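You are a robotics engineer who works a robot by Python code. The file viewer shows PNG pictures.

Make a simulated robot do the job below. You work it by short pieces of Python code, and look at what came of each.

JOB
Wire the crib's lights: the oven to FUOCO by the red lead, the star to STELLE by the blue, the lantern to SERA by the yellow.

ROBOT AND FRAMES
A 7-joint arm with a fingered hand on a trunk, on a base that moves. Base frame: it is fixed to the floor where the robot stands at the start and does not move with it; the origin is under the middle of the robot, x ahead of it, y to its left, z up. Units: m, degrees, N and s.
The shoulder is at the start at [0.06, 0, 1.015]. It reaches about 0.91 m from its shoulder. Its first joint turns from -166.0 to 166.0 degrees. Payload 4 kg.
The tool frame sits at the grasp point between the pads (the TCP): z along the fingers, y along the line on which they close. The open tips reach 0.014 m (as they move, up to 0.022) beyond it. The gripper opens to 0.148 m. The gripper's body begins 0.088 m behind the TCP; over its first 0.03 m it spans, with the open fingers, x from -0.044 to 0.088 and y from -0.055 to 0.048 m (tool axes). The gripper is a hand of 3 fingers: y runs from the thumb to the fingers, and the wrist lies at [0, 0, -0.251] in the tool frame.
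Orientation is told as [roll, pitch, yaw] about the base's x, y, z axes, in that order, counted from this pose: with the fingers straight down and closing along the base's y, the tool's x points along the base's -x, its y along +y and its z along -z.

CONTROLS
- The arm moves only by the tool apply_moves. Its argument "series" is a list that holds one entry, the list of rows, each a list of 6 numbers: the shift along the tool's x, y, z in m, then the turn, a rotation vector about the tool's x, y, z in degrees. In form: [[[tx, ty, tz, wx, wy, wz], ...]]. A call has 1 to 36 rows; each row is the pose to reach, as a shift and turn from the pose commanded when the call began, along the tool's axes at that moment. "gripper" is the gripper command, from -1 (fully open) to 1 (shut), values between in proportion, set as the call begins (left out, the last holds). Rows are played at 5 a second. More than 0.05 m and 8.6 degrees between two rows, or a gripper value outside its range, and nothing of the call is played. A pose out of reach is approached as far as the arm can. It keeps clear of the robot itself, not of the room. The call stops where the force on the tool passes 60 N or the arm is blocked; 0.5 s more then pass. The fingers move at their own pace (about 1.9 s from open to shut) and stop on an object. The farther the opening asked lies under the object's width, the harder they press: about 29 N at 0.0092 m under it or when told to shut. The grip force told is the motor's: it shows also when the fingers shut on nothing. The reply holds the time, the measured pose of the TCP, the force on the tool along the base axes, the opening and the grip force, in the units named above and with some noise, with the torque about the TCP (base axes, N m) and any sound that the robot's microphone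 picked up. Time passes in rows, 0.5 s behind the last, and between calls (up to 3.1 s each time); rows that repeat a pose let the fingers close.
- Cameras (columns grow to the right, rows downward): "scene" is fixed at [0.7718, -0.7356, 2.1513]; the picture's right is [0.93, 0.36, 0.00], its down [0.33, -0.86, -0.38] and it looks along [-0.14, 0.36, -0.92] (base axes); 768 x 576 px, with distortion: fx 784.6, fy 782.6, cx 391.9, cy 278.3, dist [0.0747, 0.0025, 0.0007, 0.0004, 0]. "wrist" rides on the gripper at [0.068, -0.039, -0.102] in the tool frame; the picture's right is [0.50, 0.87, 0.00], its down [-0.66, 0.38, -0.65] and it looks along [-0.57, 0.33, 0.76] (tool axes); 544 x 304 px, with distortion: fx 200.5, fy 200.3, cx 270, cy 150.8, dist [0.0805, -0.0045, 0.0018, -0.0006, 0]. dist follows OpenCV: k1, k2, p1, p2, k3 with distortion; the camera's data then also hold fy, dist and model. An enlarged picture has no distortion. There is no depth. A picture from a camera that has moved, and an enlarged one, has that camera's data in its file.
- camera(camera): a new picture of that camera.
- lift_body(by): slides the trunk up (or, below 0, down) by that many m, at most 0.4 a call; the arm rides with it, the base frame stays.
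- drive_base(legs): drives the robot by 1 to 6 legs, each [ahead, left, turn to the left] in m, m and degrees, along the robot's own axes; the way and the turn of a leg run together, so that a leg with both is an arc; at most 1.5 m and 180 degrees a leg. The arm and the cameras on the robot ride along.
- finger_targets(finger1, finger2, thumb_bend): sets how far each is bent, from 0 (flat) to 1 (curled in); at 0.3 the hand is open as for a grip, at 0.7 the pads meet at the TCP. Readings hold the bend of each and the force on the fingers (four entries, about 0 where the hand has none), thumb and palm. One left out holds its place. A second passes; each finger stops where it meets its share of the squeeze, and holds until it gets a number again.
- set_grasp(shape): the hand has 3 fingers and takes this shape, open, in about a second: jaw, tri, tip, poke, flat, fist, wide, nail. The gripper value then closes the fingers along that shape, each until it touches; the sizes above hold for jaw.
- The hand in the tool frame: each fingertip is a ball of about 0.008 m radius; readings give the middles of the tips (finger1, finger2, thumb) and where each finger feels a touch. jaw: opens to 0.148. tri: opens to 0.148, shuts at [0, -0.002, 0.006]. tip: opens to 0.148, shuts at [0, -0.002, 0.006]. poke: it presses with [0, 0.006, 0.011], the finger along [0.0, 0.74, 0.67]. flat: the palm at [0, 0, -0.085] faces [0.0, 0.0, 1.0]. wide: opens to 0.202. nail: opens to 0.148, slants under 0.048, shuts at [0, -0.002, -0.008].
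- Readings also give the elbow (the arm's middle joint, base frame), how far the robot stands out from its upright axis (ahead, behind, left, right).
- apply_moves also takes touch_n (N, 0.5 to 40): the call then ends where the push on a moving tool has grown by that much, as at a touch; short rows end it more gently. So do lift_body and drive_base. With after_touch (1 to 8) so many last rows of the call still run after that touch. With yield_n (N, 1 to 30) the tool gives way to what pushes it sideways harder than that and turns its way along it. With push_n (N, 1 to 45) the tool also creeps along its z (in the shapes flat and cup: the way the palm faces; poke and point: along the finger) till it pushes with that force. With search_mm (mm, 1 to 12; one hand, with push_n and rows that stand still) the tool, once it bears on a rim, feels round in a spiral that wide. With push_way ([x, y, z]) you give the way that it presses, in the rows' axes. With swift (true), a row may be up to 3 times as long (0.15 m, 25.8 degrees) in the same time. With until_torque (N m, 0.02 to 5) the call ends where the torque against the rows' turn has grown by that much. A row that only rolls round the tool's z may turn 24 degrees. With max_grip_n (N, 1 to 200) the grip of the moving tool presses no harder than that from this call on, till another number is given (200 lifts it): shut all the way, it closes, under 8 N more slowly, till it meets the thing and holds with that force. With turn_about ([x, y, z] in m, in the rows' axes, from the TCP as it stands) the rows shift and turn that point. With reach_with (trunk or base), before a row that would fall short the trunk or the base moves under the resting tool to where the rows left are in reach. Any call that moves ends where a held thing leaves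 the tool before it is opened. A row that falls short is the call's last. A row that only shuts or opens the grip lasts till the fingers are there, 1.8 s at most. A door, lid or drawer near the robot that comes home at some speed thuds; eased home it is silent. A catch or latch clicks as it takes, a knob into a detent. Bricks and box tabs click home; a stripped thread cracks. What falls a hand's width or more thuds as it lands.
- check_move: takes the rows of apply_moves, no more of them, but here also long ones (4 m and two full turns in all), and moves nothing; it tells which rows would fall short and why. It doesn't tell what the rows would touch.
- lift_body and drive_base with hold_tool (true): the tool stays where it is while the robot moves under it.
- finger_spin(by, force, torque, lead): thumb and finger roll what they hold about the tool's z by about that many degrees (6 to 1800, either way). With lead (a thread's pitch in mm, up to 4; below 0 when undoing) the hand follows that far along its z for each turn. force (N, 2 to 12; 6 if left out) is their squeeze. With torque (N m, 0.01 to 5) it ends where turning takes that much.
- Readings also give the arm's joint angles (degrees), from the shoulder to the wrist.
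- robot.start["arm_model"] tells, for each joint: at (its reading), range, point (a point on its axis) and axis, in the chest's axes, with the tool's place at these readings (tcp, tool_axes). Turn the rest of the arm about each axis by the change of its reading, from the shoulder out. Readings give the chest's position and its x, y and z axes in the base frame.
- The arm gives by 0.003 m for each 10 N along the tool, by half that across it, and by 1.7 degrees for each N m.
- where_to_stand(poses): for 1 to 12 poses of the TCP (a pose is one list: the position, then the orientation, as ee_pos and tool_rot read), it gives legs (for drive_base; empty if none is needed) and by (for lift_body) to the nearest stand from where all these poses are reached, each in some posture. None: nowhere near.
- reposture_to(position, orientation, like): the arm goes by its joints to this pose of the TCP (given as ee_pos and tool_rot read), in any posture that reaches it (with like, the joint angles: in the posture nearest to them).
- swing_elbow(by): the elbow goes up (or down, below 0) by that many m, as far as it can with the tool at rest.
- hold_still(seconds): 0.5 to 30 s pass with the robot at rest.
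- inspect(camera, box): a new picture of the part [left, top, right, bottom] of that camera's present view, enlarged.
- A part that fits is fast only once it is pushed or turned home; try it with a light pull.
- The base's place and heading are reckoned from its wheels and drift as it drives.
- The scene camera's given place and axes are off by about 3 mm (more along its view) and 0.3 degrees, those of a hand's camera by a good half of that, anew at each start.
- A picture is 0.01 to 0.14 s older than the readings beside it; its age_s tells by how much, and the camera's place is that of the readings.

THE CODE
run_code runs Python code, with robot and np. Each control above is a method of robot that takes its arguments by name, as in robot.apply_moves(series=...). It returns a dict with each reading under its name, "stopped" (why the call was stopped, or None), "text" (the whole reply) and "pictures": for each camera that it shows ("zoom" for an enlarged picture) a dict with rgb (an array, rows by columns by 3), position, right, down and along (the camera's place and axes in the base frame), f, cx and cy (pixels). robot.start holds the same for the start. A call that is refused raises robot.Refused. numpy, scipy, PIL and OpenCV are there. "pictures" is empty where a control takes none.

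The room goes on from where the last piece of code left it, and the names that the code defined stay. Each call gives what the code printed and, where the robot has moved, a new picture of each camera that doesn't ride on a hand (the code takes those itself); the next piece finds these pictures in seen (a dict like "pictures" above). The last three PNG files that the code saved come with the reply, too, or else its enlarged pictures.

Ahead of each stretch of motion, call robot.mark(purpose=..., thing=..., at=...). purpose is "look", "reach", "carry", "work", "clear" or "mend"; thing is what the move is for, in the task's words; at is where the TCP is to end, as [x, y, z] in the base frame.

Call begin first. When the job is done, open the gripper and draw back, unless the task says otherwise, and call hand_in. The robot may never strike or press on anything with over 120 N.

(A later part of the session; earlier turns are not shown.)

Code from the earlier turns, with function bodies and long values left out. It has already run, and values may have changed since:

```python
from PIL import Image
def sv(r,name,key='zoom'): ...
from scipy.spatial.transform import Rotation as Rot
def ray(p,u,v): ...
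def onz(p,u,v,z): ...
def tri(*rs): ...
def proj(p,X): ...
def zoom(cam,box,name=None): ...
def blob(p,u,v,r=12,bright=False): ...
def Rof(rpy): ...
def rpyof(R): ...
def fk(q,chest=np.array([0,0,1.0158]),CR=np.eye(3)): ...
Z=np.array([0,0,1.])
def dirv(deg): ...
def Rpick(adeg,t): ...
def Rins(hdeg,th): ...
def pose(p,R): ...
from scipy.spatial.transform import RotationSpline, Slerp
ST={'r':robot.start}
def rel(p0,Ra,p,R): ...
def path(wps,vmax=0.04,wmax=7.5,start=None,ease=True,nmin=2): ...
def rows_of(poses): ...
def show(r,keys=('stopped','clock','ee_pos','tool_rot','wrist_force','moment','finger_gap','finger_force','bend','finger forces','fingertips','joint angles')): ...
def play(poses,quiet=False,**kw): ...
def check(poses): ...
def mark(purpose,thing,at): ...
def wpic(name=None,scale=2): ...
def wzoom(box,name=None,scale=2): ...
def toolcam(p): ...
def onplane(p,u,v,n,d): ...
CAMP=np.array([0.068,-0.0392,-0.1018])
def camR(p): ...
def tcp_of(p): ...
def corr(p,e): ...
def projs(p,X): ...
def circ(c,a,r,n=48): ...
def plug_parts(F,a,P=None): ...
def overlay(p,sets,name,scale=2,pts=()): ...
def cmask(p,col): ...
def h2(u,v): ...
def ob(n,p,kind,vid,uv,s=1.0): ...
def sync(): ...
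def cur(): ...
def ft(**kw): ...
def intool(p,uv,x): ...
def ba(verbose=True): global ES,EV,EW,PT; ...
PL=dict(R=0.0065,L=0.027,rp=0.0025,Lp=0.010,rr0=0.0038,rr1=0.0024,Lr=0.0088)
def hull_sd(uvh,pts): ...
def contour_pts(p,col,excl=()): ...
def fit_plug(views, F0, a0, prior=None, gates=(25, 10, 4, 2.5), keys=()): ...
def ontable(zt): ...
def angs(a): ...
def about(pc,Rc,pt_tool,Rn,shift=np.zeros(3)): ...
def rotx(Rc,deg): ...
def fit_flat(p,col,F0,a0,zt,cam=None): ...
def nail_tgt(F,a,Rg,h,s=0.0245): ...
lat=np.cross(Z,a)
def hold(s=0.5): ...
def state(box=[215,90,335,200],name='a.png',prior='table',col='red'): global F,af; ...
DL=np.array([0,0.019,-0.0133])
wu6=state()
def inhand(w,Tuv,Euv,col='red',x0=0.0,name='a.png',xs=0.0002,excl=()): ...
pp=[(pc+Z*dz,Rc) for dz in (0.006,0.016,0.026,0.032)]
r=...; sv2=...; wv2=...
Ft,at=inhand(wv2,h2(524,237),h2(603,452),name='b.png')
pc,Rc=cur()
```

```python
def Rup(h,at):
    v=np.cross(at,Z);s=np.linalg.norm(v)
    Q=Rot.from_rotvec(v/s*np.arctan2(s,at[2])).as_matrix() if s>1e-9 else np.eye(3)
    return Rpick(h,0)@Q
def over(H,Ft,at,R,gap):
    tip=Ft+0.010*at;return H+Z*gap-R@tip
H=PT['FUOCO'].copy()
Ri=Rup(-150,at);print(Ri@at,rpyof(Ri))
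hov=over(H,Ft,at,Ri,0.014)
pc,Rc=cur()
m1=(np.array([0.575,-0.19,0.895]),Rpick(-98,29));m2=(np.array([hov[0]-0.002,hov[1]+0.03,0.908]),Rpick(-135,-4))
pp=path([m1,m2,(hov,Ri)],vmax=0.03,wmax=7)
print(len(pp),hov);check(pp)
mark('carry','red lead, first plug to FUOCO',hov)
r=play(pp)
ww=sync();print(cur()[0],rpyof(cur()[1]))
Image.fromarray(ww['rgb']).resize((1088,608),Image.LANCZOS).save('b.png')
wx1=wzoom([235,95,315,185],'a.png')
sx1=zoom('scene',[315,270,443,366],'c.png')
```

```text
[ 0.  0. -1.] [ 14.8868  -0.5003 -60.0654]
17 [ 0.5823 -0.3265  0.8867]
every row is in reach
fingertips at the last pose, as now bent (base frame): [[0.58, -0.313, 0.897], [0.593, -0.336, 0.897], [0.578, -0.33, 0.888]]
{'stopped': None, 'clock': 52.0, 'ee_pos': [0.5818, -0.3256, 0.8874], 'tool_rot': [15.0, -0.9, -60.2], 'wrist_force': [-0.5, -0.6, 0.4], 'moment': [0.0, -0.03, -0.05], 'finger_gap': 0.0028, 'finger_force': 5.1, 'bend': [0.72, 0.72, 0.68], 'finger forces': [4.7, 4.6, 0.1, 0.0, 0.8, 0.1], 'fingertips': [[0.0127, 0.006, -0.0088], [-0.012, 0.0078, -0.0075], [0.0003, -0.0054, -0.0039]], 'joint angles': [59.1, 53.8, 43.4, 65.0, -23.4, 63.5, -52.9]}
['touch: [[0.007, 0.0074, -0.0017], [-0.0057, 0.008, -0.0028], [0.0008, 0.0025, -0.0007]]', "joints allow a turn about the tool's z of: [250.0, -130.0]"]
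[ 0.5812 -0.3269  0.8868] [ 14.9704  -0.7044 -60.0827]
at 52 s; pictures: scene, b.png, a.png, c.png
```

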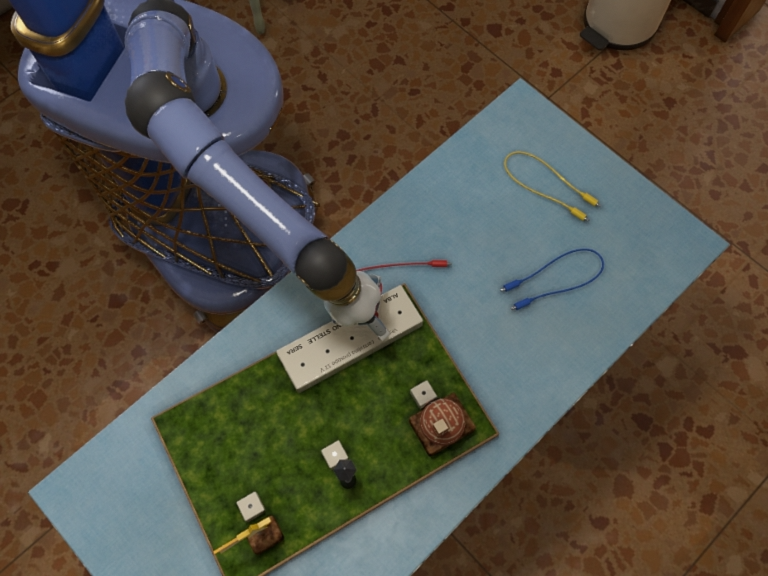

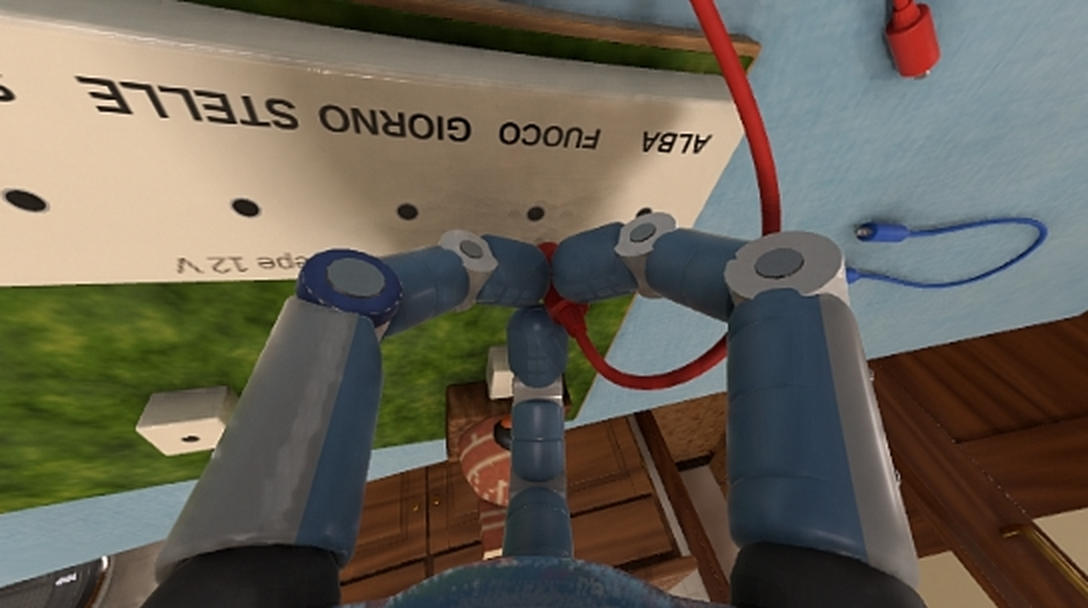

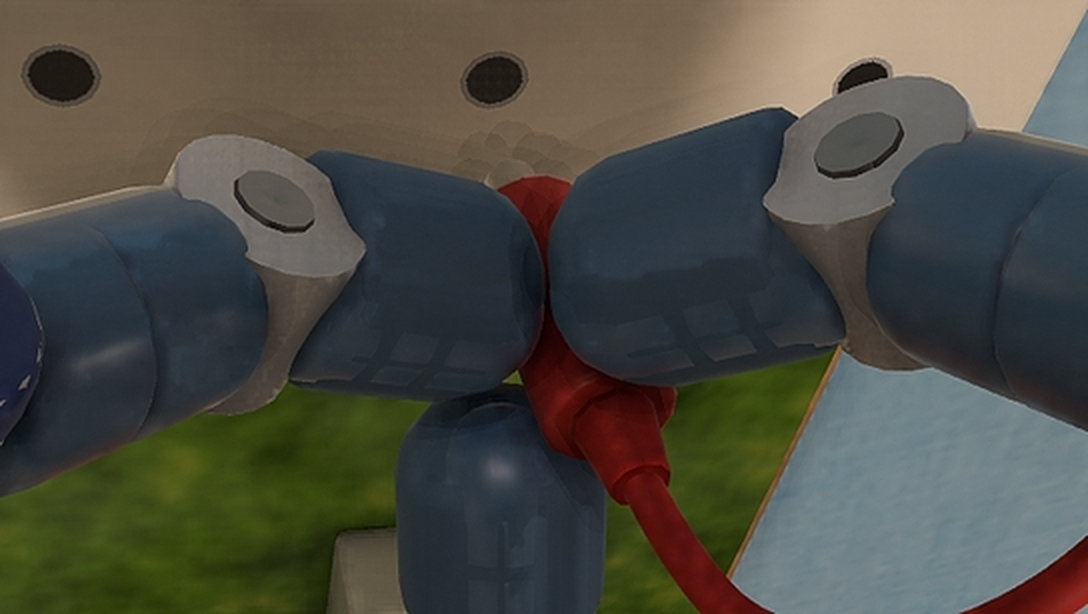

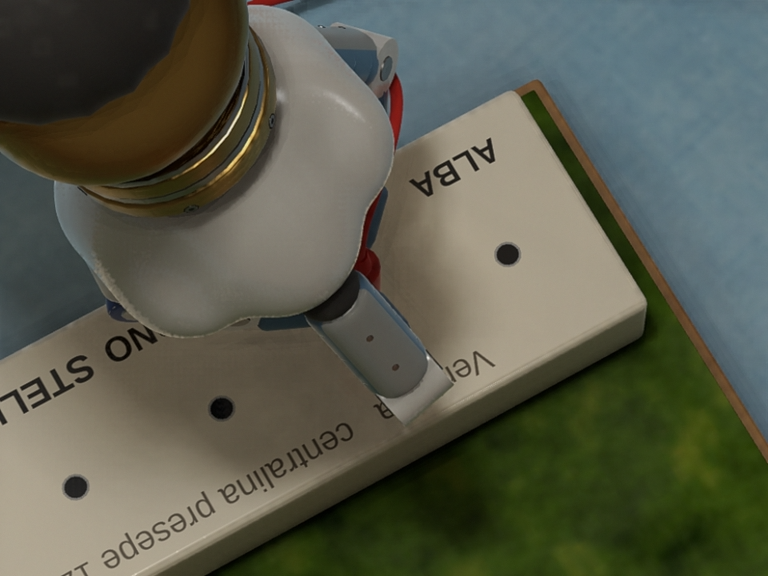

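```python
ob('FUOCO',wx1,'w',20,blob(wx1,247,39,r=24),0.5);ob('GIORNO',wx1,'w',20,blob(wx1,31,37,r=26),0.5)
wx2=wzoom([0,70,140,150]);wx3=wzoom([50,180,150,240])
for n,p in [('SERA',wx2),('STELLE',wx2),('lantern',wx3)]:
    uv=projs(corr(p,EW),PT[n])[0];b=blob(p,*uv,r={'SERA':48,'STELLE':40,'lantern':30}[n]) if n!='SERA' else None
    print(n,uv,b)
    if b: ob(n,p,'w',20,b,0.7)
ba()
print(EV[20])
def inhand2(w,Ft,at,Euv,Tuv=None,col='red',x0=0.0003,name='a.png',excl=(),gates=(6,3,2)):
    q=corr(toolcam(w),EW)
    keys=[(q,'E',Euv,0.7)]+([(q,'T',Tuv,0.5)] if Tuv else [])
    Ft,at,e=fit_plug([(q,contour_pts(w,col,excl))],Ft,at,prior=lambda F,a:[((F-0.022*a)[0]-x0)/0.0002,a[0]/0.03],gates=gates,keys=keys)
    print('fit',Ft,at,e,'theta',np.degrees(np.arctan2(-at[1],at[2])),'side',np.degrees(np.arcsin(at[0])))
    overlay(q,plug_parts(Ft,at),name);return Ft,at
Ft2,at2=inhand2(wx1,Ft,at,h2(645,484),excl=[(200,103,300,178),(262,178,330,193)])
```

```text
SERA [ 76.5187 130.6999] None
STELLE [441.984  133.6856] (np.float64(443.18447808085915), np.float64(129.48365764780672), np.float64(40.39454543496873))
lantern [246.0122 197.0169] (np.float64(248.55841258299688), np.float64(203.3428273473527), np.float64(26.218403228363968))
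cost 55.0162507237907 73 ES [ 0.0025  0.0012  0.0054  0.0018  0.0032 -0.004 ] EW [ 0.0012 -0.001   0.0011  0.0043 -0.0027  0.0012] sdEW [0.0004 0.0007 0.0008 0.0014 0.0016 0.002 ]
STELLE [ 0.5294 -0.3967  0.8441] [0.0008 0.0006 0.0006]
GIORNO [ 0.5596 -0.3594  0.8442] [0.0008 0.0005 0.0006]
FUOCO [ 0.5898 -0.3222  0.8442] [0.0008 0.0005 0.0006]
ALBA [ 0.62   -0.2848  0.8442] [0.0008 0.0005 0.0006]
SERA [ 0.4993 -0.4341  0.8442] [0.0008 0.0007 0.0006]
oven [ 0.7095 -0.4033  0.8369] [0.0009 0.0007 0.0007]
lantern [ 0.6083 -0.5528  0.8371] [0.0009 0.0009 0.0007]
star [ 0.5147 -0.6766  0.837 ] [0.0011 0.0011 0.0008]
r1T [ 0.5808 -0.1591  0.8048] [0.0008 0.0005 0.0006]
r2T [ 0.6202 -0.1529  0.8049] [0.0008 0.0005 0.0006]
r1E [ 0.5736 -0.1166  0.8048] [0.0008 0.0005 0.0006]
r2E [ 0.6135 -0.1104  0.8049] [0.0008 0.0006 0.0006]
b1T [ 0.7743 -0.1619  0.8048] [0.0011 0.0007 0.0006]
b2T [ 0.8034 -0.1895  0.8049] [0.0012 0.0008 0.0006]
b1E [ 0.8038 -0.1304  0.8049] [0.0012 0.0008 0.0006]
b2E [ 0.8326 -0.1583  0.8049] [0.0012 0.0008 0.0006]
rim [ 0.6051 -0.2213  0.8122] [0.0008 0.0005 0.0007]
foot [ 0.6041 -0.2166  0.7982] [0.0013 0.0007 0.0016]
big r2T w 10 [-2.0719  0.4415]
[-0.0001  0.0001  0.0003  0.0007 -0.0005  0.0017]
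fit [-0.0008  0.0036  0.0188] [-0.0439 -0.2848  0.9576] [(113, 1.05)] theta 16.56266176221963 side -2.5143584397191145
at 52 s; pictures: a.png
```

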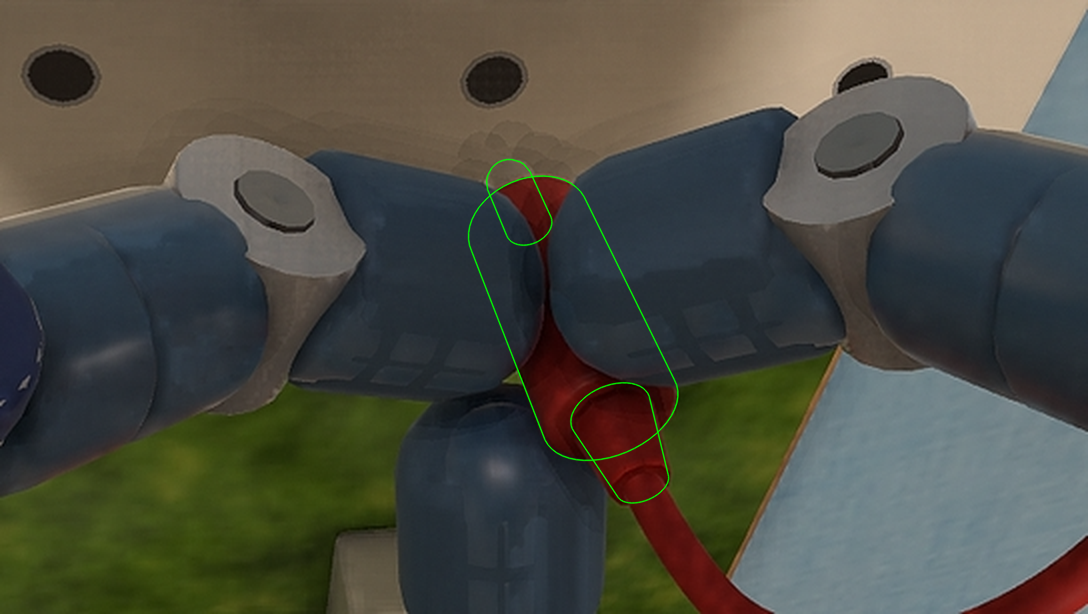

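```python
wx4=wzoom([255,100,285,135])
im=Image.fromarray(wx4['rgb']);w_,h_=im.size
im.crop((190,60,360,220)).resize((850,800),Image.BICUBIC).save('b.png')
print(projs(corr(toolcam(wx4),EW),Ft2+0.0075*at2))
def hole_off(w,uv,zH,Ft,at):
    pc,Rc=cur()
    Hh=onz(corr(w,EW),*uv[:2],zH);Tw=pc+Rc@(Ft+0.010*at);aw=Rc@at
    print('hole',Hh,'tip',Tw,'d',Hh-Tw,'axis',aw,'tilt',np.degrees(np.arccos(-aw[2])))
    return Hh,Tw,aw
Hh,Tw,aw=hole_off(wx1,blob(wx1,247,39,r=24),PT['FUOCO'][2],Ft2,at2)
```

```text
[[270.4752 190.5228]]
hole [ 0.5898 -0.3221  0.8442] tip [ 0.589  -0.3242  0.8596] d [ 0.0008  0.0021 -0.0154] axis [ 0.0039 -0.0625 -0.998 ] tilt 3.5908997748123683
at 52 s; pictures: b.png
```

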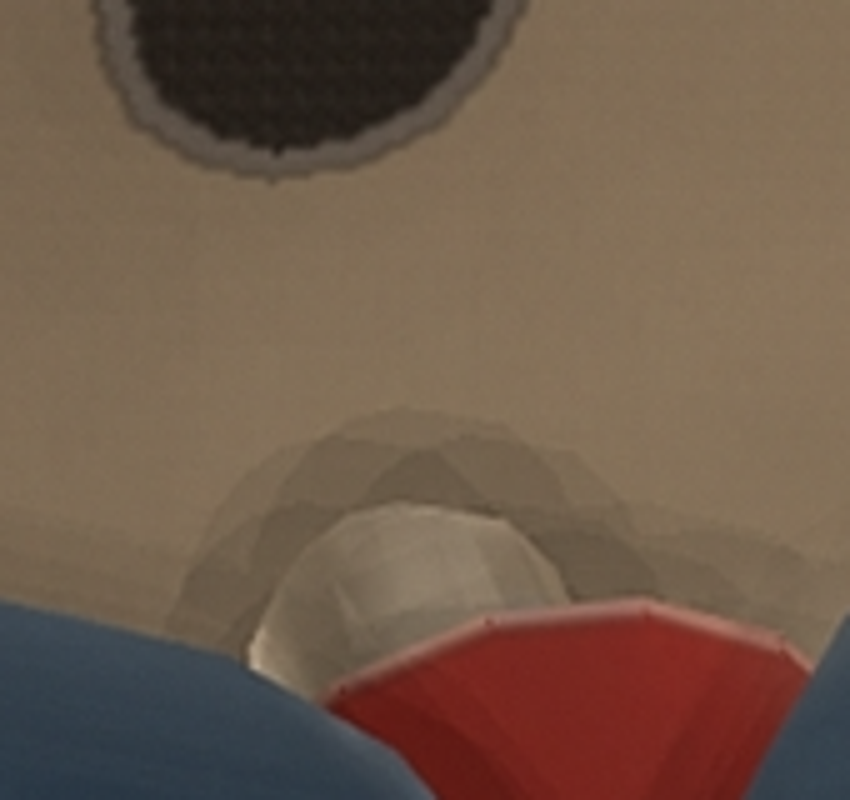

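```python
def straighten(Rc,at,k=1.0):
    aw=Rc@at;v=np.cross(aw,-Z);s=np.linalg.norm(v)
    return Rot.from_rotvec(v/max(s,1e-9)*np.arcsin(s)*k).as_matrix()@Rc
Ft,at=Ft2+np.array([0.0001,0.0002,0]),at2
pc,Rc=cur()
Ri=straighten(Rc,at,0.8)
tgt=over(Hh,Ft,at,Ri,0.003)
pp=path([(tgt,Ri)],vmax=0.005,wmax=1.5,ease=False)
r=play(pp)
sync()
wx5=wzoom([235,95,315,185])
Ft,at=inhand2(wx5,Ft,at,h2(645,484),excl=[(200,103,300,178),(262,178,330,193)])
def crop(p,uv,name,rad=80,k=5):
    u,v=int(uv[0]),int(uv[1]);Image.fromarray(p['rgb']).crop((u-rad,v-rad,u+rad,v+rad)).resize((2*rad*k,2*rad*k),Image.BICUBIC).save(name);print('crop origin',u-rad,v-rad,'k',k)
wx6=wzoom([255,105,285,140])
uvT=projs(corr(toolcam(wx6),EW),Ft+0.0075*at)[0];print('T pred',uvT,'hole pred',projs(corr(wx6,EW),Hh)[0])
crop(wx6,uvT,'b.png')
print(blob(wx5,*projs(corr(wx5,EW),PT['GIORNO'])[0],r=26),projs(corr(wx5,EW),PT['GIORNO'])[0]) if projs(corr(wx5,EW),PT['GIORNO'])[0][0]>28 else None
```

```text
{'stopped': None, 'clock': 53.0, 'ee_pos': [0.5833, -0.3251, 0.8759], 'tool_rot': [15.9, 1.9, -60.3], 'wrist_force': [0.5, 0.1, 0.2], 'moment': [0.0, 0.0, 0.02], 'finger_gap': 0.0028, 'finger_force': 4.9, 'bend': [0.72, 0.72, 0.68], 'finger forces': [4.7, 4.6, 0.0, 0.1, 0.8, 0.0], 'fingertips': [[0.0127, 0.006, -0.0088], [-0.012, 0.0078, -0.0075], [0.0003, -0.0054, -0.0039]], 'joint angles': [58.9, 56.5, 43.6, 62.4, -22.3, 65.3, -54.0]}
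['touch: [[0.0062, 0.0078, -0.002], [-0.0061, 0.0081, -0.0017], [0.0002, 0.0018, -0.002]]', "joints allow a turn about the tool's z of: [250.0, -130.0]"]
fit [-0.0008  0.0035  0.0188] [-0.0464 -0.2956  0.9542] [(99, 0.78)] theta 17.2105374966621 side -2.6621070202873724
T pred [267.38   146.3442] hole pred [252.4239 106.5914]
crop origin 187 66 k 5
at 53 s; pictures: scene, a.png, b.png
```

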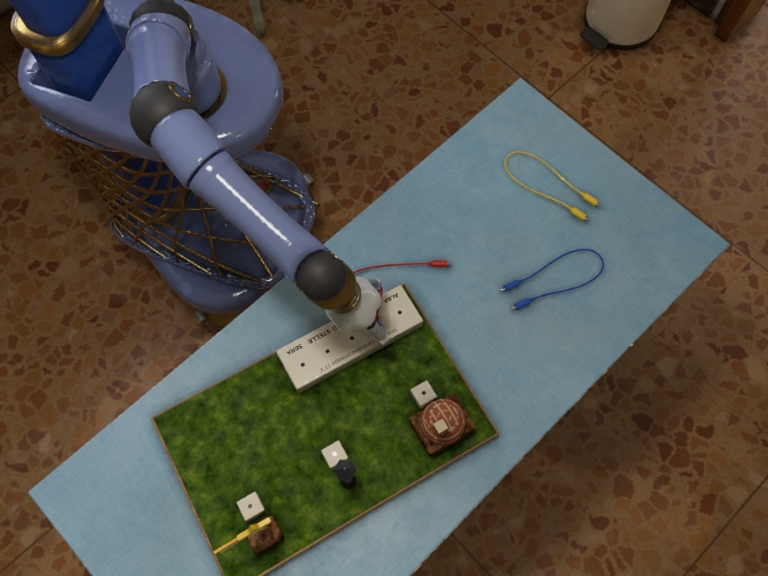

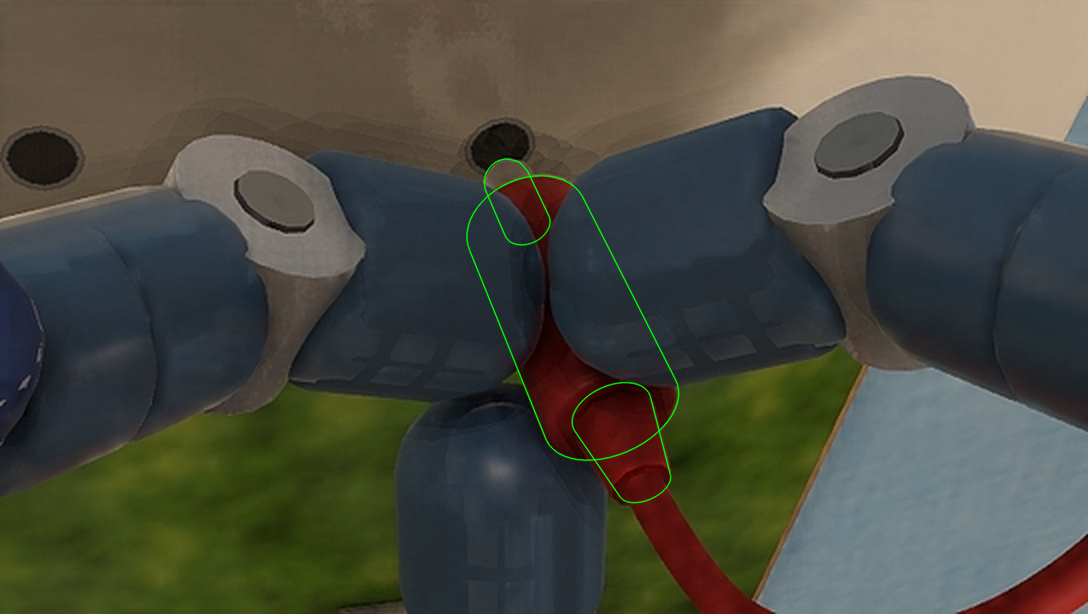

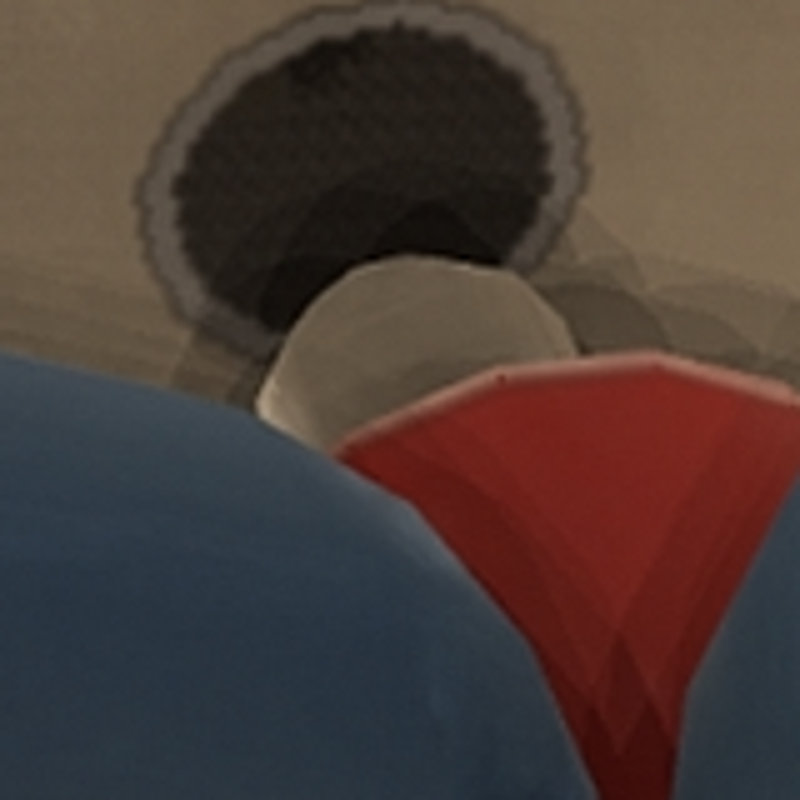

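```python
def nudgeT(w,uvT,Ft,at):
    q=corr(toolcam(w),EW);T=Ft+0.0075*at;o,d=ray(q,*uvT);Tn=o+d*((T-o)@d)
    B=Ft-0.022*at;a=(Tn-B)/np.linalg.norm(Tn-B);return Tn-0.0075*a,a
Ft,at=nudgeT(wx6,(271.4,149.6),Ft,at)
Hh,Tw,aw=hole_off(wx6,(259.6,102.6),PT['FUOCO'][2],Ft,at)
pc,Rc=cur();d=Hh-Tw;dh=np.array([d[0],d[1],0])
pp=[(pc+dh+Z*dz,Rc) for dz in [-0.001]+list(np.arange(-0.003,d[2]-0.0135,-0.002))]
mark('work','red lead, first plug into FUOCO',pp[-1][0])
r=play(pp,touch_n=5)
sync();pc2,Rc=cur();print(pc2,'went',pc2-pc,'tip depth',Hh[2]-(pc2+Rc@(Ft+0.01*at))[2])
wx7=wzoom([235,95,315,185],'a.png')
```

```text
hole [ 0.5899 -0.3214  0.8442] tip [ 0.5902 -0.3221  0.8474] d [-0.0003  0.0007 -0.0032] axis [-0.0022 -0.0194 -0.9998] tilt 1.118783732190979
{'stopped': 'stopped in row 7: the held thing left the tool; the commanded pose is now the measured one', 'clock': 54.8, 'ee_pos': [0.5827, -0.3249, 0.8642], 'tool_rot': [15.9, 1.9, -60.3], 'wrist_force': [-1.0, 0.1, 0.3], 'moment': [0.02, 0.01, 0.0], 'finger_gap': 0.0003, 'finger_force': 0.0, 'bend': [0.74, 0.74, 0.69], 'finger forces': [0.1, 0.0, 0.1, 0.1, 0.1, 0.1], 'fingertips': [[0.0092, 0.0062, -0.0099], [-0.0077, 0.0066, -0.0104], [0.0002, -0.0038, -0.0024]], 'joint angles': [59.8, 57.7, 45.3, 63.1, -24.5, 64.3, -53.1]}
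["joints allow a turn about the tool's z of: [250.0, -130.0]", 'stopped in row 7: the held thing left the tool; the commanded pose is now the measured one']
[ 0.5818 -0.3274  0.8627] went [-0.0007 -0.0015 -0.0116] tip depth 0.008445641475301024
at 56 s; pictures: scene, a.png
```

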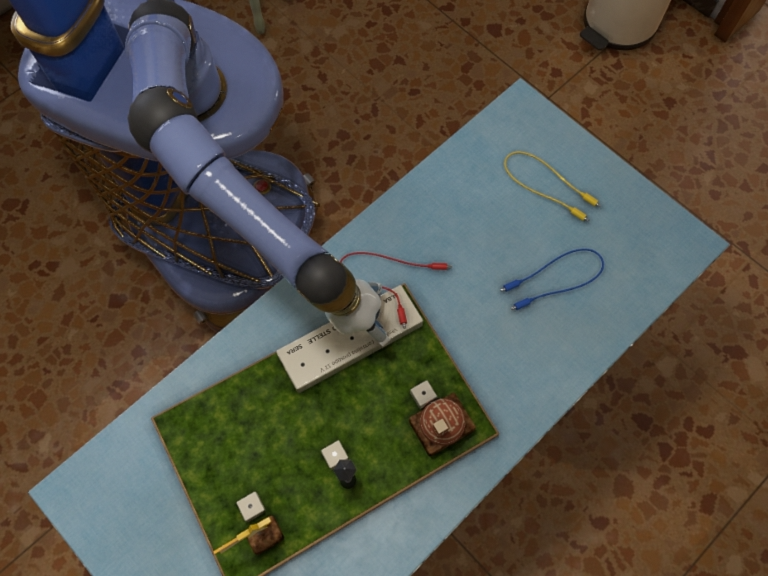

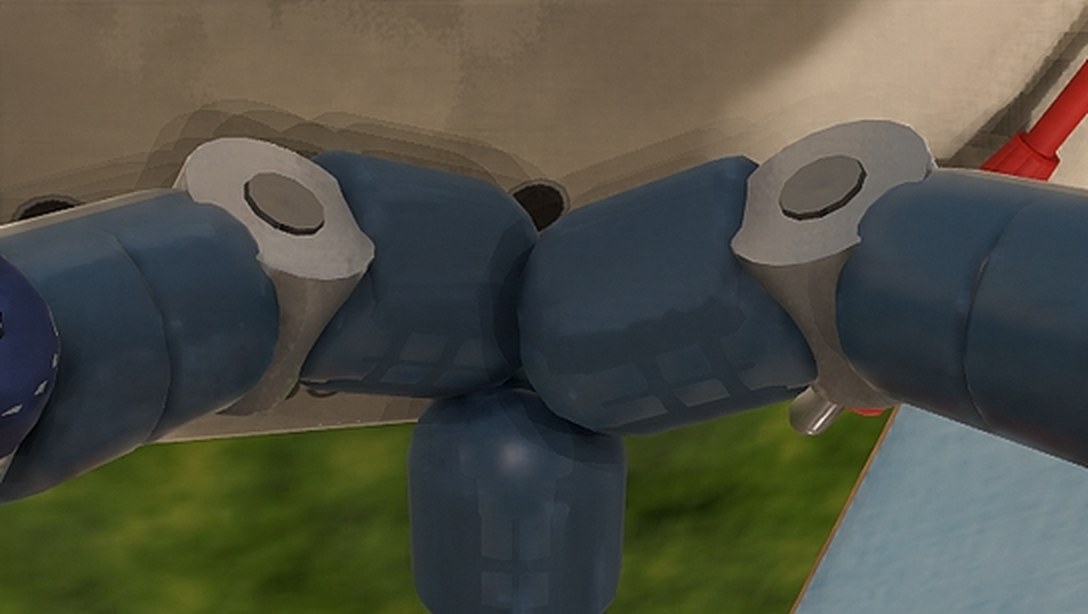

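```python
sy1=zoom('scene',[335,240,463,336],'a.png')
wy=wpic('b.png')
wy1=wzoom([290,40,420,190],'c.png')
```

```text
at 56 s; pictures: a.png, b.png, c.png
```

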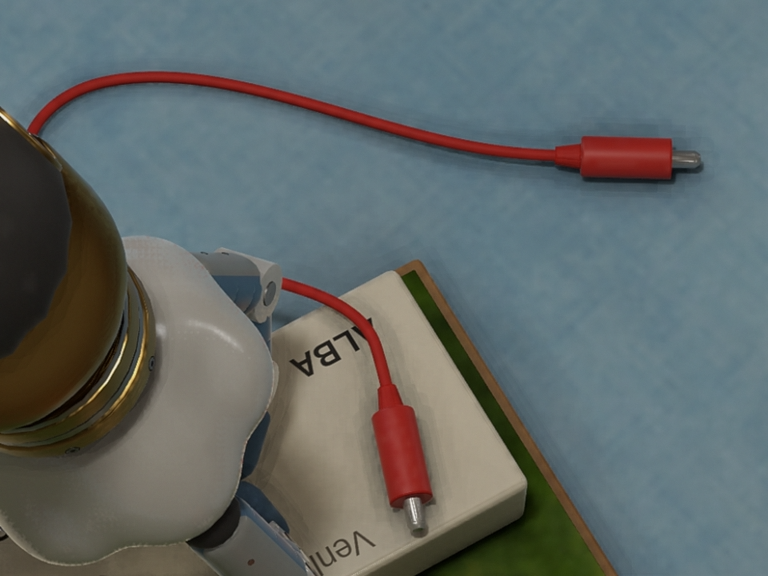

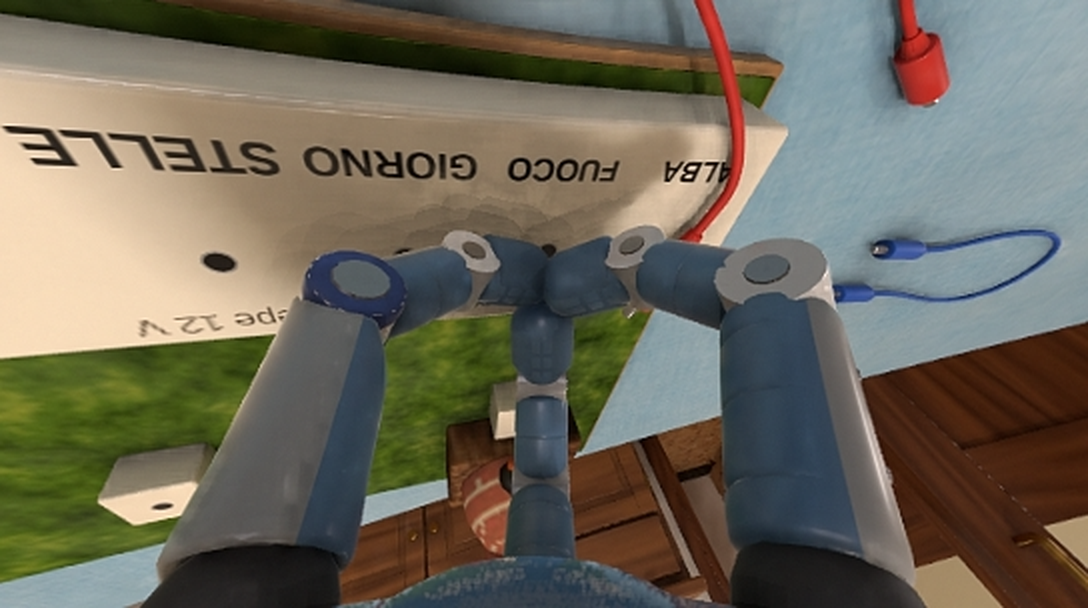

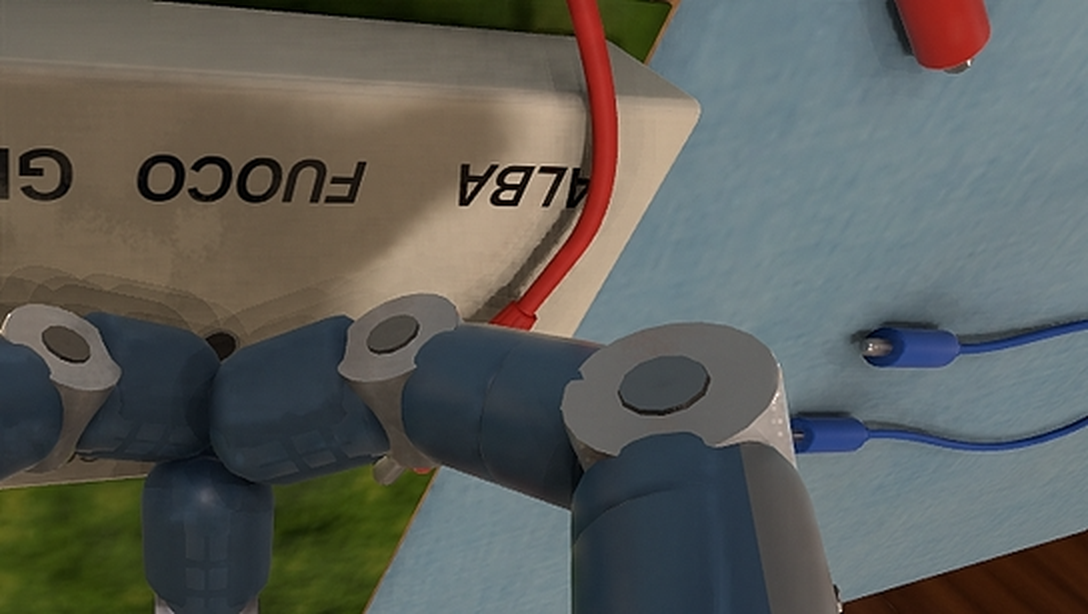

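```python
ZC=0.8440
def scene_plug(p,Tuv,Euv,zs,col,name='b.png'):
    q=corr(p,ES);T=onz(q,*Tuv,zs+0.0065);E=onz(q,*Euv,zs+0.0065);a=(T-E)/np.linalg.norm(T-E)
    F,a,e=fit_plug([(q,contour_pts(p,col))],T-0.0075*a,a,prior=lambda F,a:[(F[2]-zs-PL['R'])/0.00005,a[2]/0.001],gates=(5,3,2))
    print('scene plug',F,angs(a),e,'len',np.linalg.norm(T-E))
    if name:overlay(q,plug_parts(F,a),name,scale=1)
    return F,a
F,af=scene_plug(sy1,(417,524),(388,388),ZC,'red')
a=af.copy();a[2]=0;a/=np.linalg.norm(a);adeg=angs(a)[0]
Rg=Rpick(adeg,33)
hov=nail_tgt(F,a,Rg,ZC+0.023,s=0.025)
pc,Rc=cur()
pp=path([(pc+np.array([0.008,0.008,0.022]),Rpick(-135,-6)),(hov+Z*0.02,Rpick(adeg-8,28)),(hov,Rg)],vmax=0.02,wmax=7.5)
print(len(pp),hov);check(pp)
mark('mend','red lead, first plug',hov)
r=play(pp,gripper=0.64,max_grip_n=12)
def hover_fit(zs,col,box=[215,90,335,200]):
    global F,af,a,lat
    sync();pc,Rc=cur();print('tcp',pc,rpyof(Rc))
    w=wzoom(box)
    F,af,e=fit_flat(w,col,F,af,zs);print('F',F,angs(af),e)
    a=af.copy();a[2]=0;a/=np.linalg.norm(a);lat=np.cross(Z,a)
    tips=[pc+Rc@np.array(t) for t in ST['r']['fingertips']];m=(tips[0]+tips[1])/2
    print('fingers ax,lat,h',(m-F)@a,(m-F)@lat,m[2]-zs)
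    overlay(corr(w,EW),plug_parts(F,af),'a.png',pts=tips);return w
wy2=hover_fit(ZC,'red')
```

```text
scene plug [ 0.6342 -0.3032  0.8505] (-57.4, -0.0) [(180, 0.88)] len 0.043013546014988004
16 [ 0.6278 -0.2932  0.866 ]
every row is in reach
fingertips at the last pose, as now bent (base frame): [[0.616, -0.288, 0.873], [0.63, -0.278, 0.874], [0.63, -0.294, 0.872]]
{'stopped': None, 'clock': 59.3, 'ee_pos': [0.6296, -0.2907, 0.8672], 'tool_rot': [-33.1, -0.2, 32.5], 'wrist_force': [0.5, 0.1, 0.2], 'moment': [0.02, -0.01, -0.01], 'finger_gap': 0.0259, 'finger_force': 0.0, 'bend': [0.68, 0.68, 0.56], 'finger forces': [0.0, 0.0, 0.0, 0.0, 0.0, 0.0], 'fingertips': [[0.0189, 0.0096, -0.0077], [-0.0179, 0.01, -0.008], [0.0001, -0.0214, -0.0079]], 'joint angles': [43.8, 46.3, 37.2, 87.1, -71.5, 46.7, -94.9]}
["joints allow a turn about the tool's z of: [350.0, -80.0]"]
tcp [ 0.6277 -0.2902  0.8672] [-33.0737  -0.0883  32.4909]
F [ 0.6362 -0.3013  0.8505] (-54.8, 0.0) [(172, 1.03)]
fingers ax,lat,h -0.026443503510332814 -0.0005688863367940558 0.024436808685212807
at 59 s; pictures: scene, b.png, a.png
```

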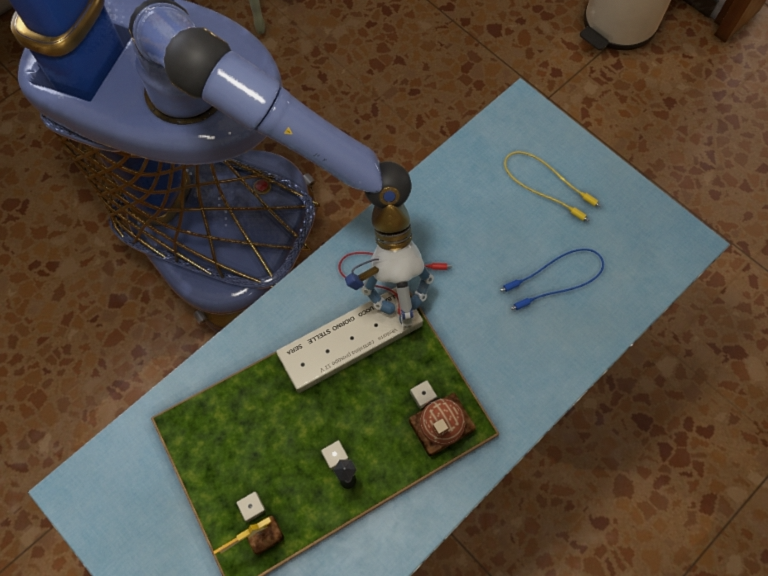

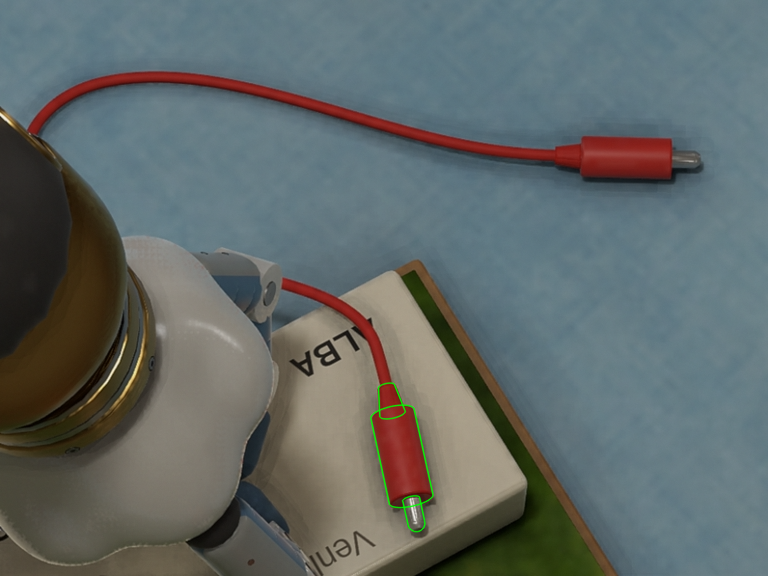

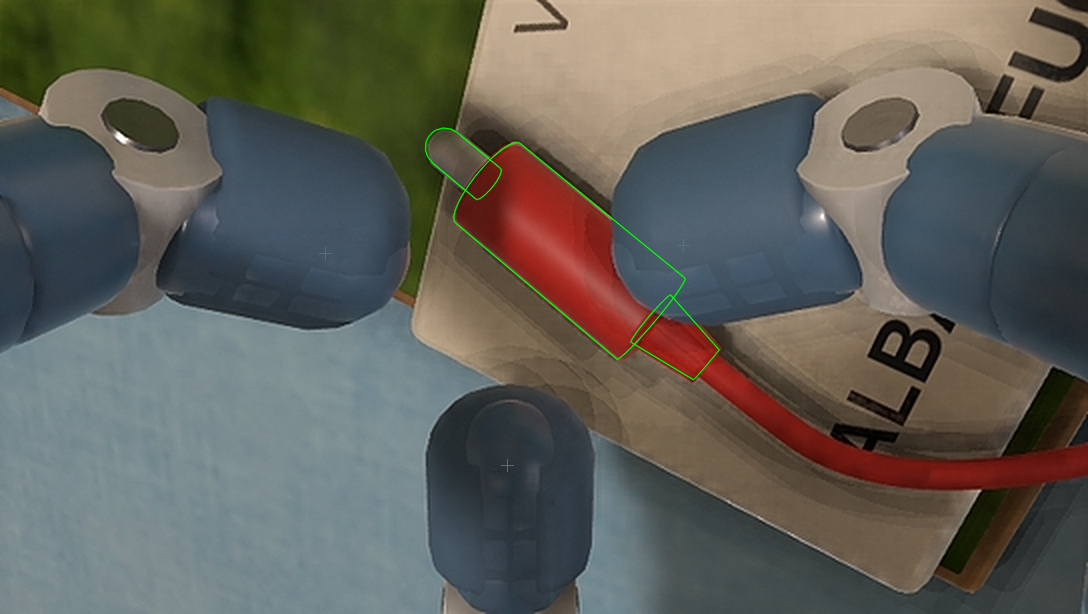

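```python
def sink(zs,t=33,s=0.0248,thing='plug',purpose='reach'):
    pc,Rc=cur();Rg=Rpick(angs(a)[0],t)
    tgt=nail_tgt(F,a,Rg,zs+0.0095,s=s)
    n=max(2,int(np.ceil((pc[2]-tgt[2]-0.003)/0.0045)))
    pp=[]
    for i in range(1,n+1):
        k=min(1,i/max(1,n-1));p=pc+(tgt-pc)*k;p[2]=pc[2]+(tgt[2]+0.003-pc[2])*i/n
        pp.append((p,Slerp([0,1],Rot.from_matrix([Rc,Rg]))(k).as_matrix()))
    pp+=[(tgt+Z*dz,Rg) for dz in (0.001,-0.001,-0.003,-0.005,-0.007)]
    mark(purpose,thing,tgt)
    return play(pp,touch_n=3.0)
r=sink(ZC,thing='red lead, first plug',purpose='mend')
wy3=hover_fit(ZC,'red')
```

```text
{'stopped': "stopped in row 7: the force on the tool changed by as much as was asked; the commanded pose now lies on the row's line, as far along as the tool got", 'clock': 61.2, 'ee_pos': [0.631, -0.294, 0.8549], 'tool_rot': [-33.0, 0.0, 35.3], 'wrist_force': [0.4, -1.0, 2.8], 'moment': [0.02, 0.02, 0.04], 'finger_gap': 0.0265, 'finger_force': 0.0, 'bend': [0.68, 0.68, 0.56], 'finger forces': [1.0, 1.2, 0.0, 0.0, 0.1, 0.0], 'fingertips': [[0.0189, 0.0096, -0.0077], [-0.0179, 0.01, -0.008], [0.0001, -0.0214, -0.0079]], 'joint angles': [44.4, 47.5, 36.6, 87.7, -73.1, 43.9, -96.3]}
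['touch: [[0.0187, 0.0155, -0.0011], [-0.0188, 0.0164, -0.0011], -]', "joints allow a turn about the tool's z of: [360.0, -70.0]", "stopped in row 7: the force on the tool changed by as much as was asked; the commanded pose now lies on the row's line, as far along as the tool got"]
tcp [ 0.63   -0.2941  0.8528] [-32.9926   0.0907  35.306 ]
F [ 0.6365 -0.3019  0.8505] (-55.0, 0.0) [(230, 1.15)]
fingers ax,lat,h -0.022606138477703337 -0.0014196940204465177 0.01001152011672135
at 61 s; pictures: scene, a.png
```

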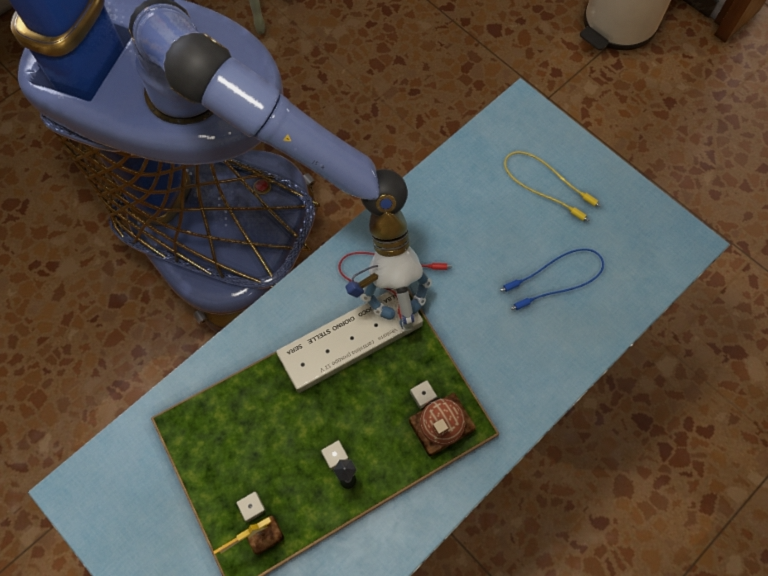

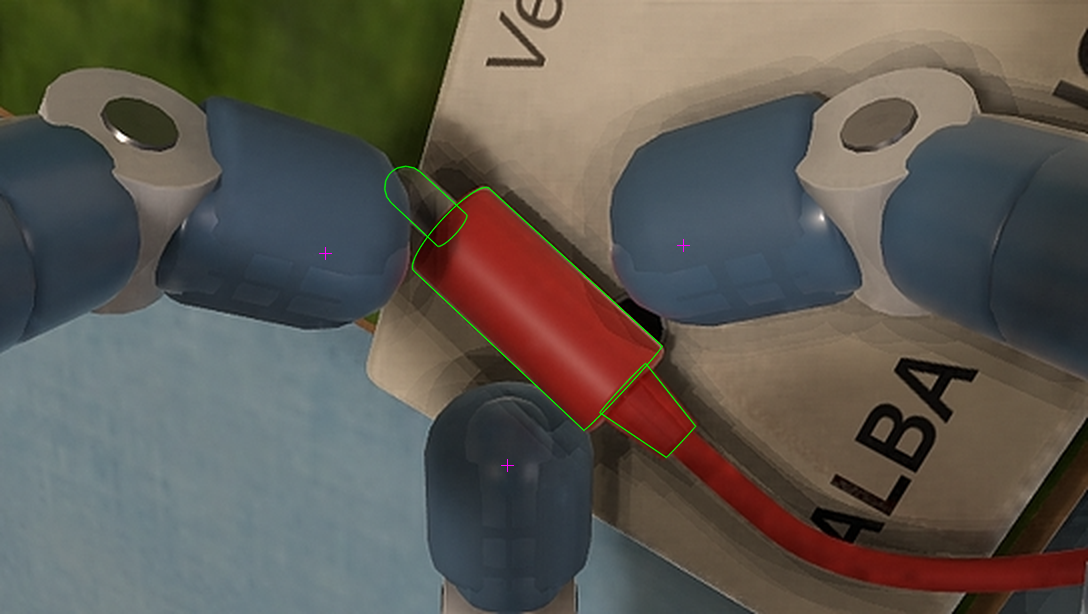

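```python
def scoop(d,thing,lift=0.012,g=0.89,mg=12,pre=0.004):
    pc,Rc=cur();pc=pc+d
    seq=((0,-pre*0.8),(0,-pre),(0,-pre),(0,-pre),(4,-pre*0.8),(10,-pre*0.3),(16,0.002),(20,0.006),(20,lift))
    pp=[about(pc,Rc,DL,rotx(Rc,k),Z*dz) for k,dz in seq]
    mark('carry',thing,pp[-1][0])
    return play(pp,gripper=g,max_grip_n=mg)
r=scoop(-0.0015*a+0.0008*lat,'red lead, first plug')
sync()
wy4=wzoom([215,90,335,200],'a.png')
```

```text
{'stopped': None, 'clock': 63.5, 'ee_pos': [0.6312, -0.2913, 0.8723], 'tool_rot': [-52.8, -0.3, 35.3], 'wrist_force': [0.5, -0.6, -0.1], 'moment': [-0.03, 0.01, -0.01], 'finger_gap': 0.0126, 'finger_force': 12.1, 'bend': [0.72, 0.73, 0.61], 'finger forces': [9.8, 9.2, 0.0, 0.0, 4.2, 0.0], 'fingertips': [[0.0132, 0.0053, -0.009], [-0.0118, 0.006, -0.0092], [0.0002, -0.0108, -0.0112]], 'joint angles': [34.2, 41.7, 24.4, 102.1, -107.5, 42.8, -55.3]}
['touch: [[0.0058, 0.0066, -0.004], [-0.005, 0.0068, -0.0037], [0.0, -0.005, -0.0036]]', "joints allow a turn about the tool's z of: [280.0, -120.0]"]
at 63 s; pictures: scene, a.png
```

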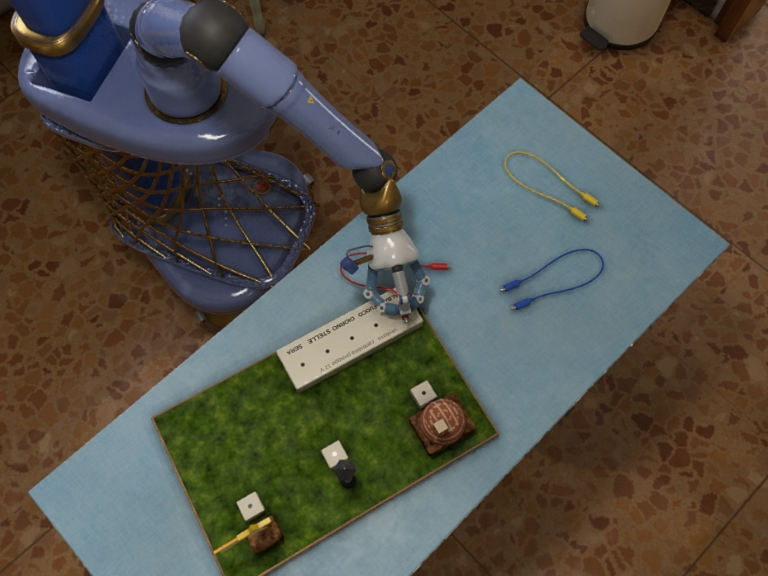

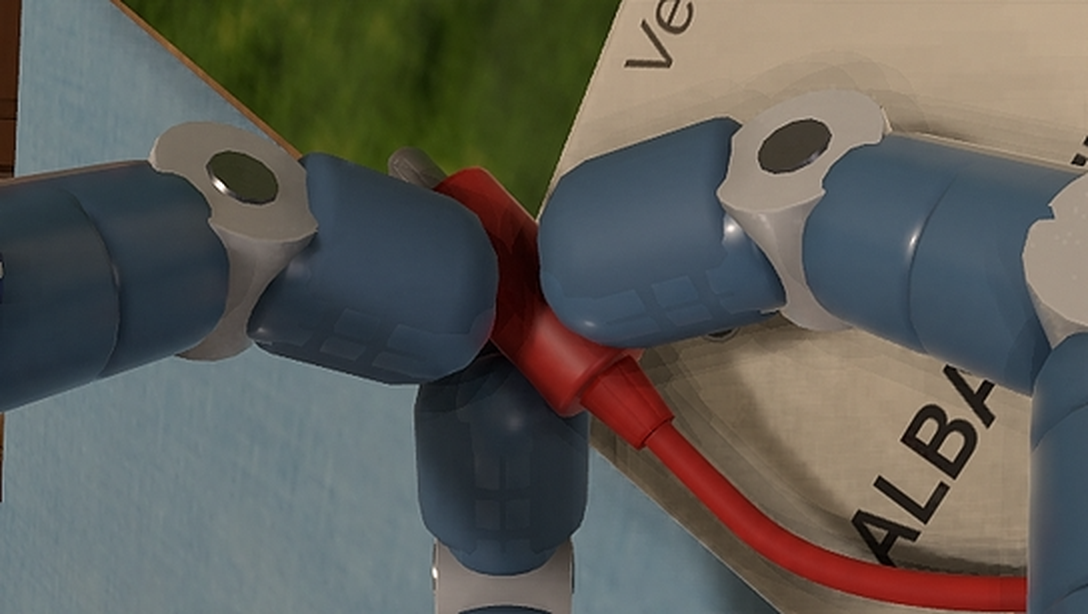

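```python
def inhand3(w,Tuv,Euv,col='red',name='a.png',excl=()):
    r=ST['r'];x0=(r['fingertips'][0][0]+r['fingertips'][1][0])/2*0.6
    q=corr(toolcam(w),EW)
    T=onplane(q,*Tuv,[1,0,0],x0);E=onplane(q,*Euv,[1,0,0],x0);a_=(T-E)/np.linalg.norm(T-E)
    print('keys',T,E,np.linalg.norm(T-E),'theta',np.degrees(np.arctan2(-a_[1],a_[2])))
    Ft,at,e=fit_plug([(q,contour_pts(w,col,excl))],T-0.0075*a_,a_,prior=lambda F,a:[((F-0.02*a)[0]-x0)/0.0002,a[0]/0.01],gates=(4,2.5,2),keys=[(q,'T',Tuv,0.4),(q,'E',Euv,0.7)])
    print('fit',Ft,at,e,'theta',np.degrees(np.arctan2(-at[1],at[2])),'side',np.degrees(np.arcsin(at[0])))
    for t in r.get('touch') or []:
        if t is not None:
            v=np.array(t)-Ft;n=np.cross([1,0,0],at);n/=np.linalg.norm(n);print('  s',round(-v@at,4),'x',round((v-at*(v@at))[0],4),'n',round(v@n,4))
    overlay(q,plug_parts(Ft,at),name);return Ft,at
Ft,at=inhand3(wy4,h2(409,168),h2(655,432))
H=PT['FUOCO'].copy()
for h in (-110,-130,-150):
    Ri=Rup(h,at);hov=over(H,Ft,at,Ri,0.012);print(h,hov,rpyof(Ri),'wrist',hov+Ri@np.array([0,0,-0.251]),'cam',hov+Ri@CAMP)
    print(robot.check_move(series=[rows_of([(hov+Z*0.03,Rpick((h-55)/2,0)),(hov,Ri)])])['text'])
```

```text
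keys [ 0.0004 -0.0139  0.0138] [ 0.0004  0.0181 -0.0141] 0.04250293242394471 theta 48.89935290414717
fit [-0.0001 -0.0083  0.0096] [-0.0233 -0.7348  0.6779] [(129, 1.04)] theta 47.30925397149781 side -1.3335027932582848
  s 0.0203 x 0.0054 n -0.0001
  s 0.02 x -0.0054 n -0.0004
  s 0.0114 x -0.0002 n 0.0075
-110 [ 0.5895 -0.3236  0.8788] [ 47.3093   1.3335 -19.4159] wrist [ 0.5319 -0.499   1.049 ] cam [ 0.4926 -0.397   0.9206]
would fall short: row 2 (row 2: the arm is stretched; short by 0.017 m and 31.0 degrees; no clear posture reaches the last pose from here; it does with the base 0.0 m ahead and -0.1 to the left; it does with the tool turned by [-7.0, -19.0, -22.0] degrees about the base axes; with reach_with the robot looks for a place from which the rows are in reach)
fingertips at the last pose, as now bent (base frame): [[0.576, -0.322, 0.892], [0.6, -0.33, 0.892], [0.584, -0.338, 0.881]]
-130 [ 0.589  -0.3235  0.8788] [ 47.3093   1.3335 -39.4159] wrist [ 0.4749 -0.4685  1.049 ] cam [ 0.4728 -0.3592  0.9206]
every row is in reach
fingertips at the last pose, as now bent (base frame): [[0.577, -0.318, 0.892], [0.597, -0.333, 0.892], [0.579, -0.335, 0.881]]
-150 [ 0.5886 -0.3231  0.8788] [ 47.3093   1.3335 -59.4159] wrist [ 0.4318 -0.4204  1.049 ] cam [ 0.4672 -0.317   0.9206]
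every row is in reach
fingertips at the last pose, as now bent (base frame): [[0.579, -0.314, 0.892], [0.593, -0.335, 0.892], [0.575, -0.331, 0.881]]
at 63 s; pictures: scene, a.png
```

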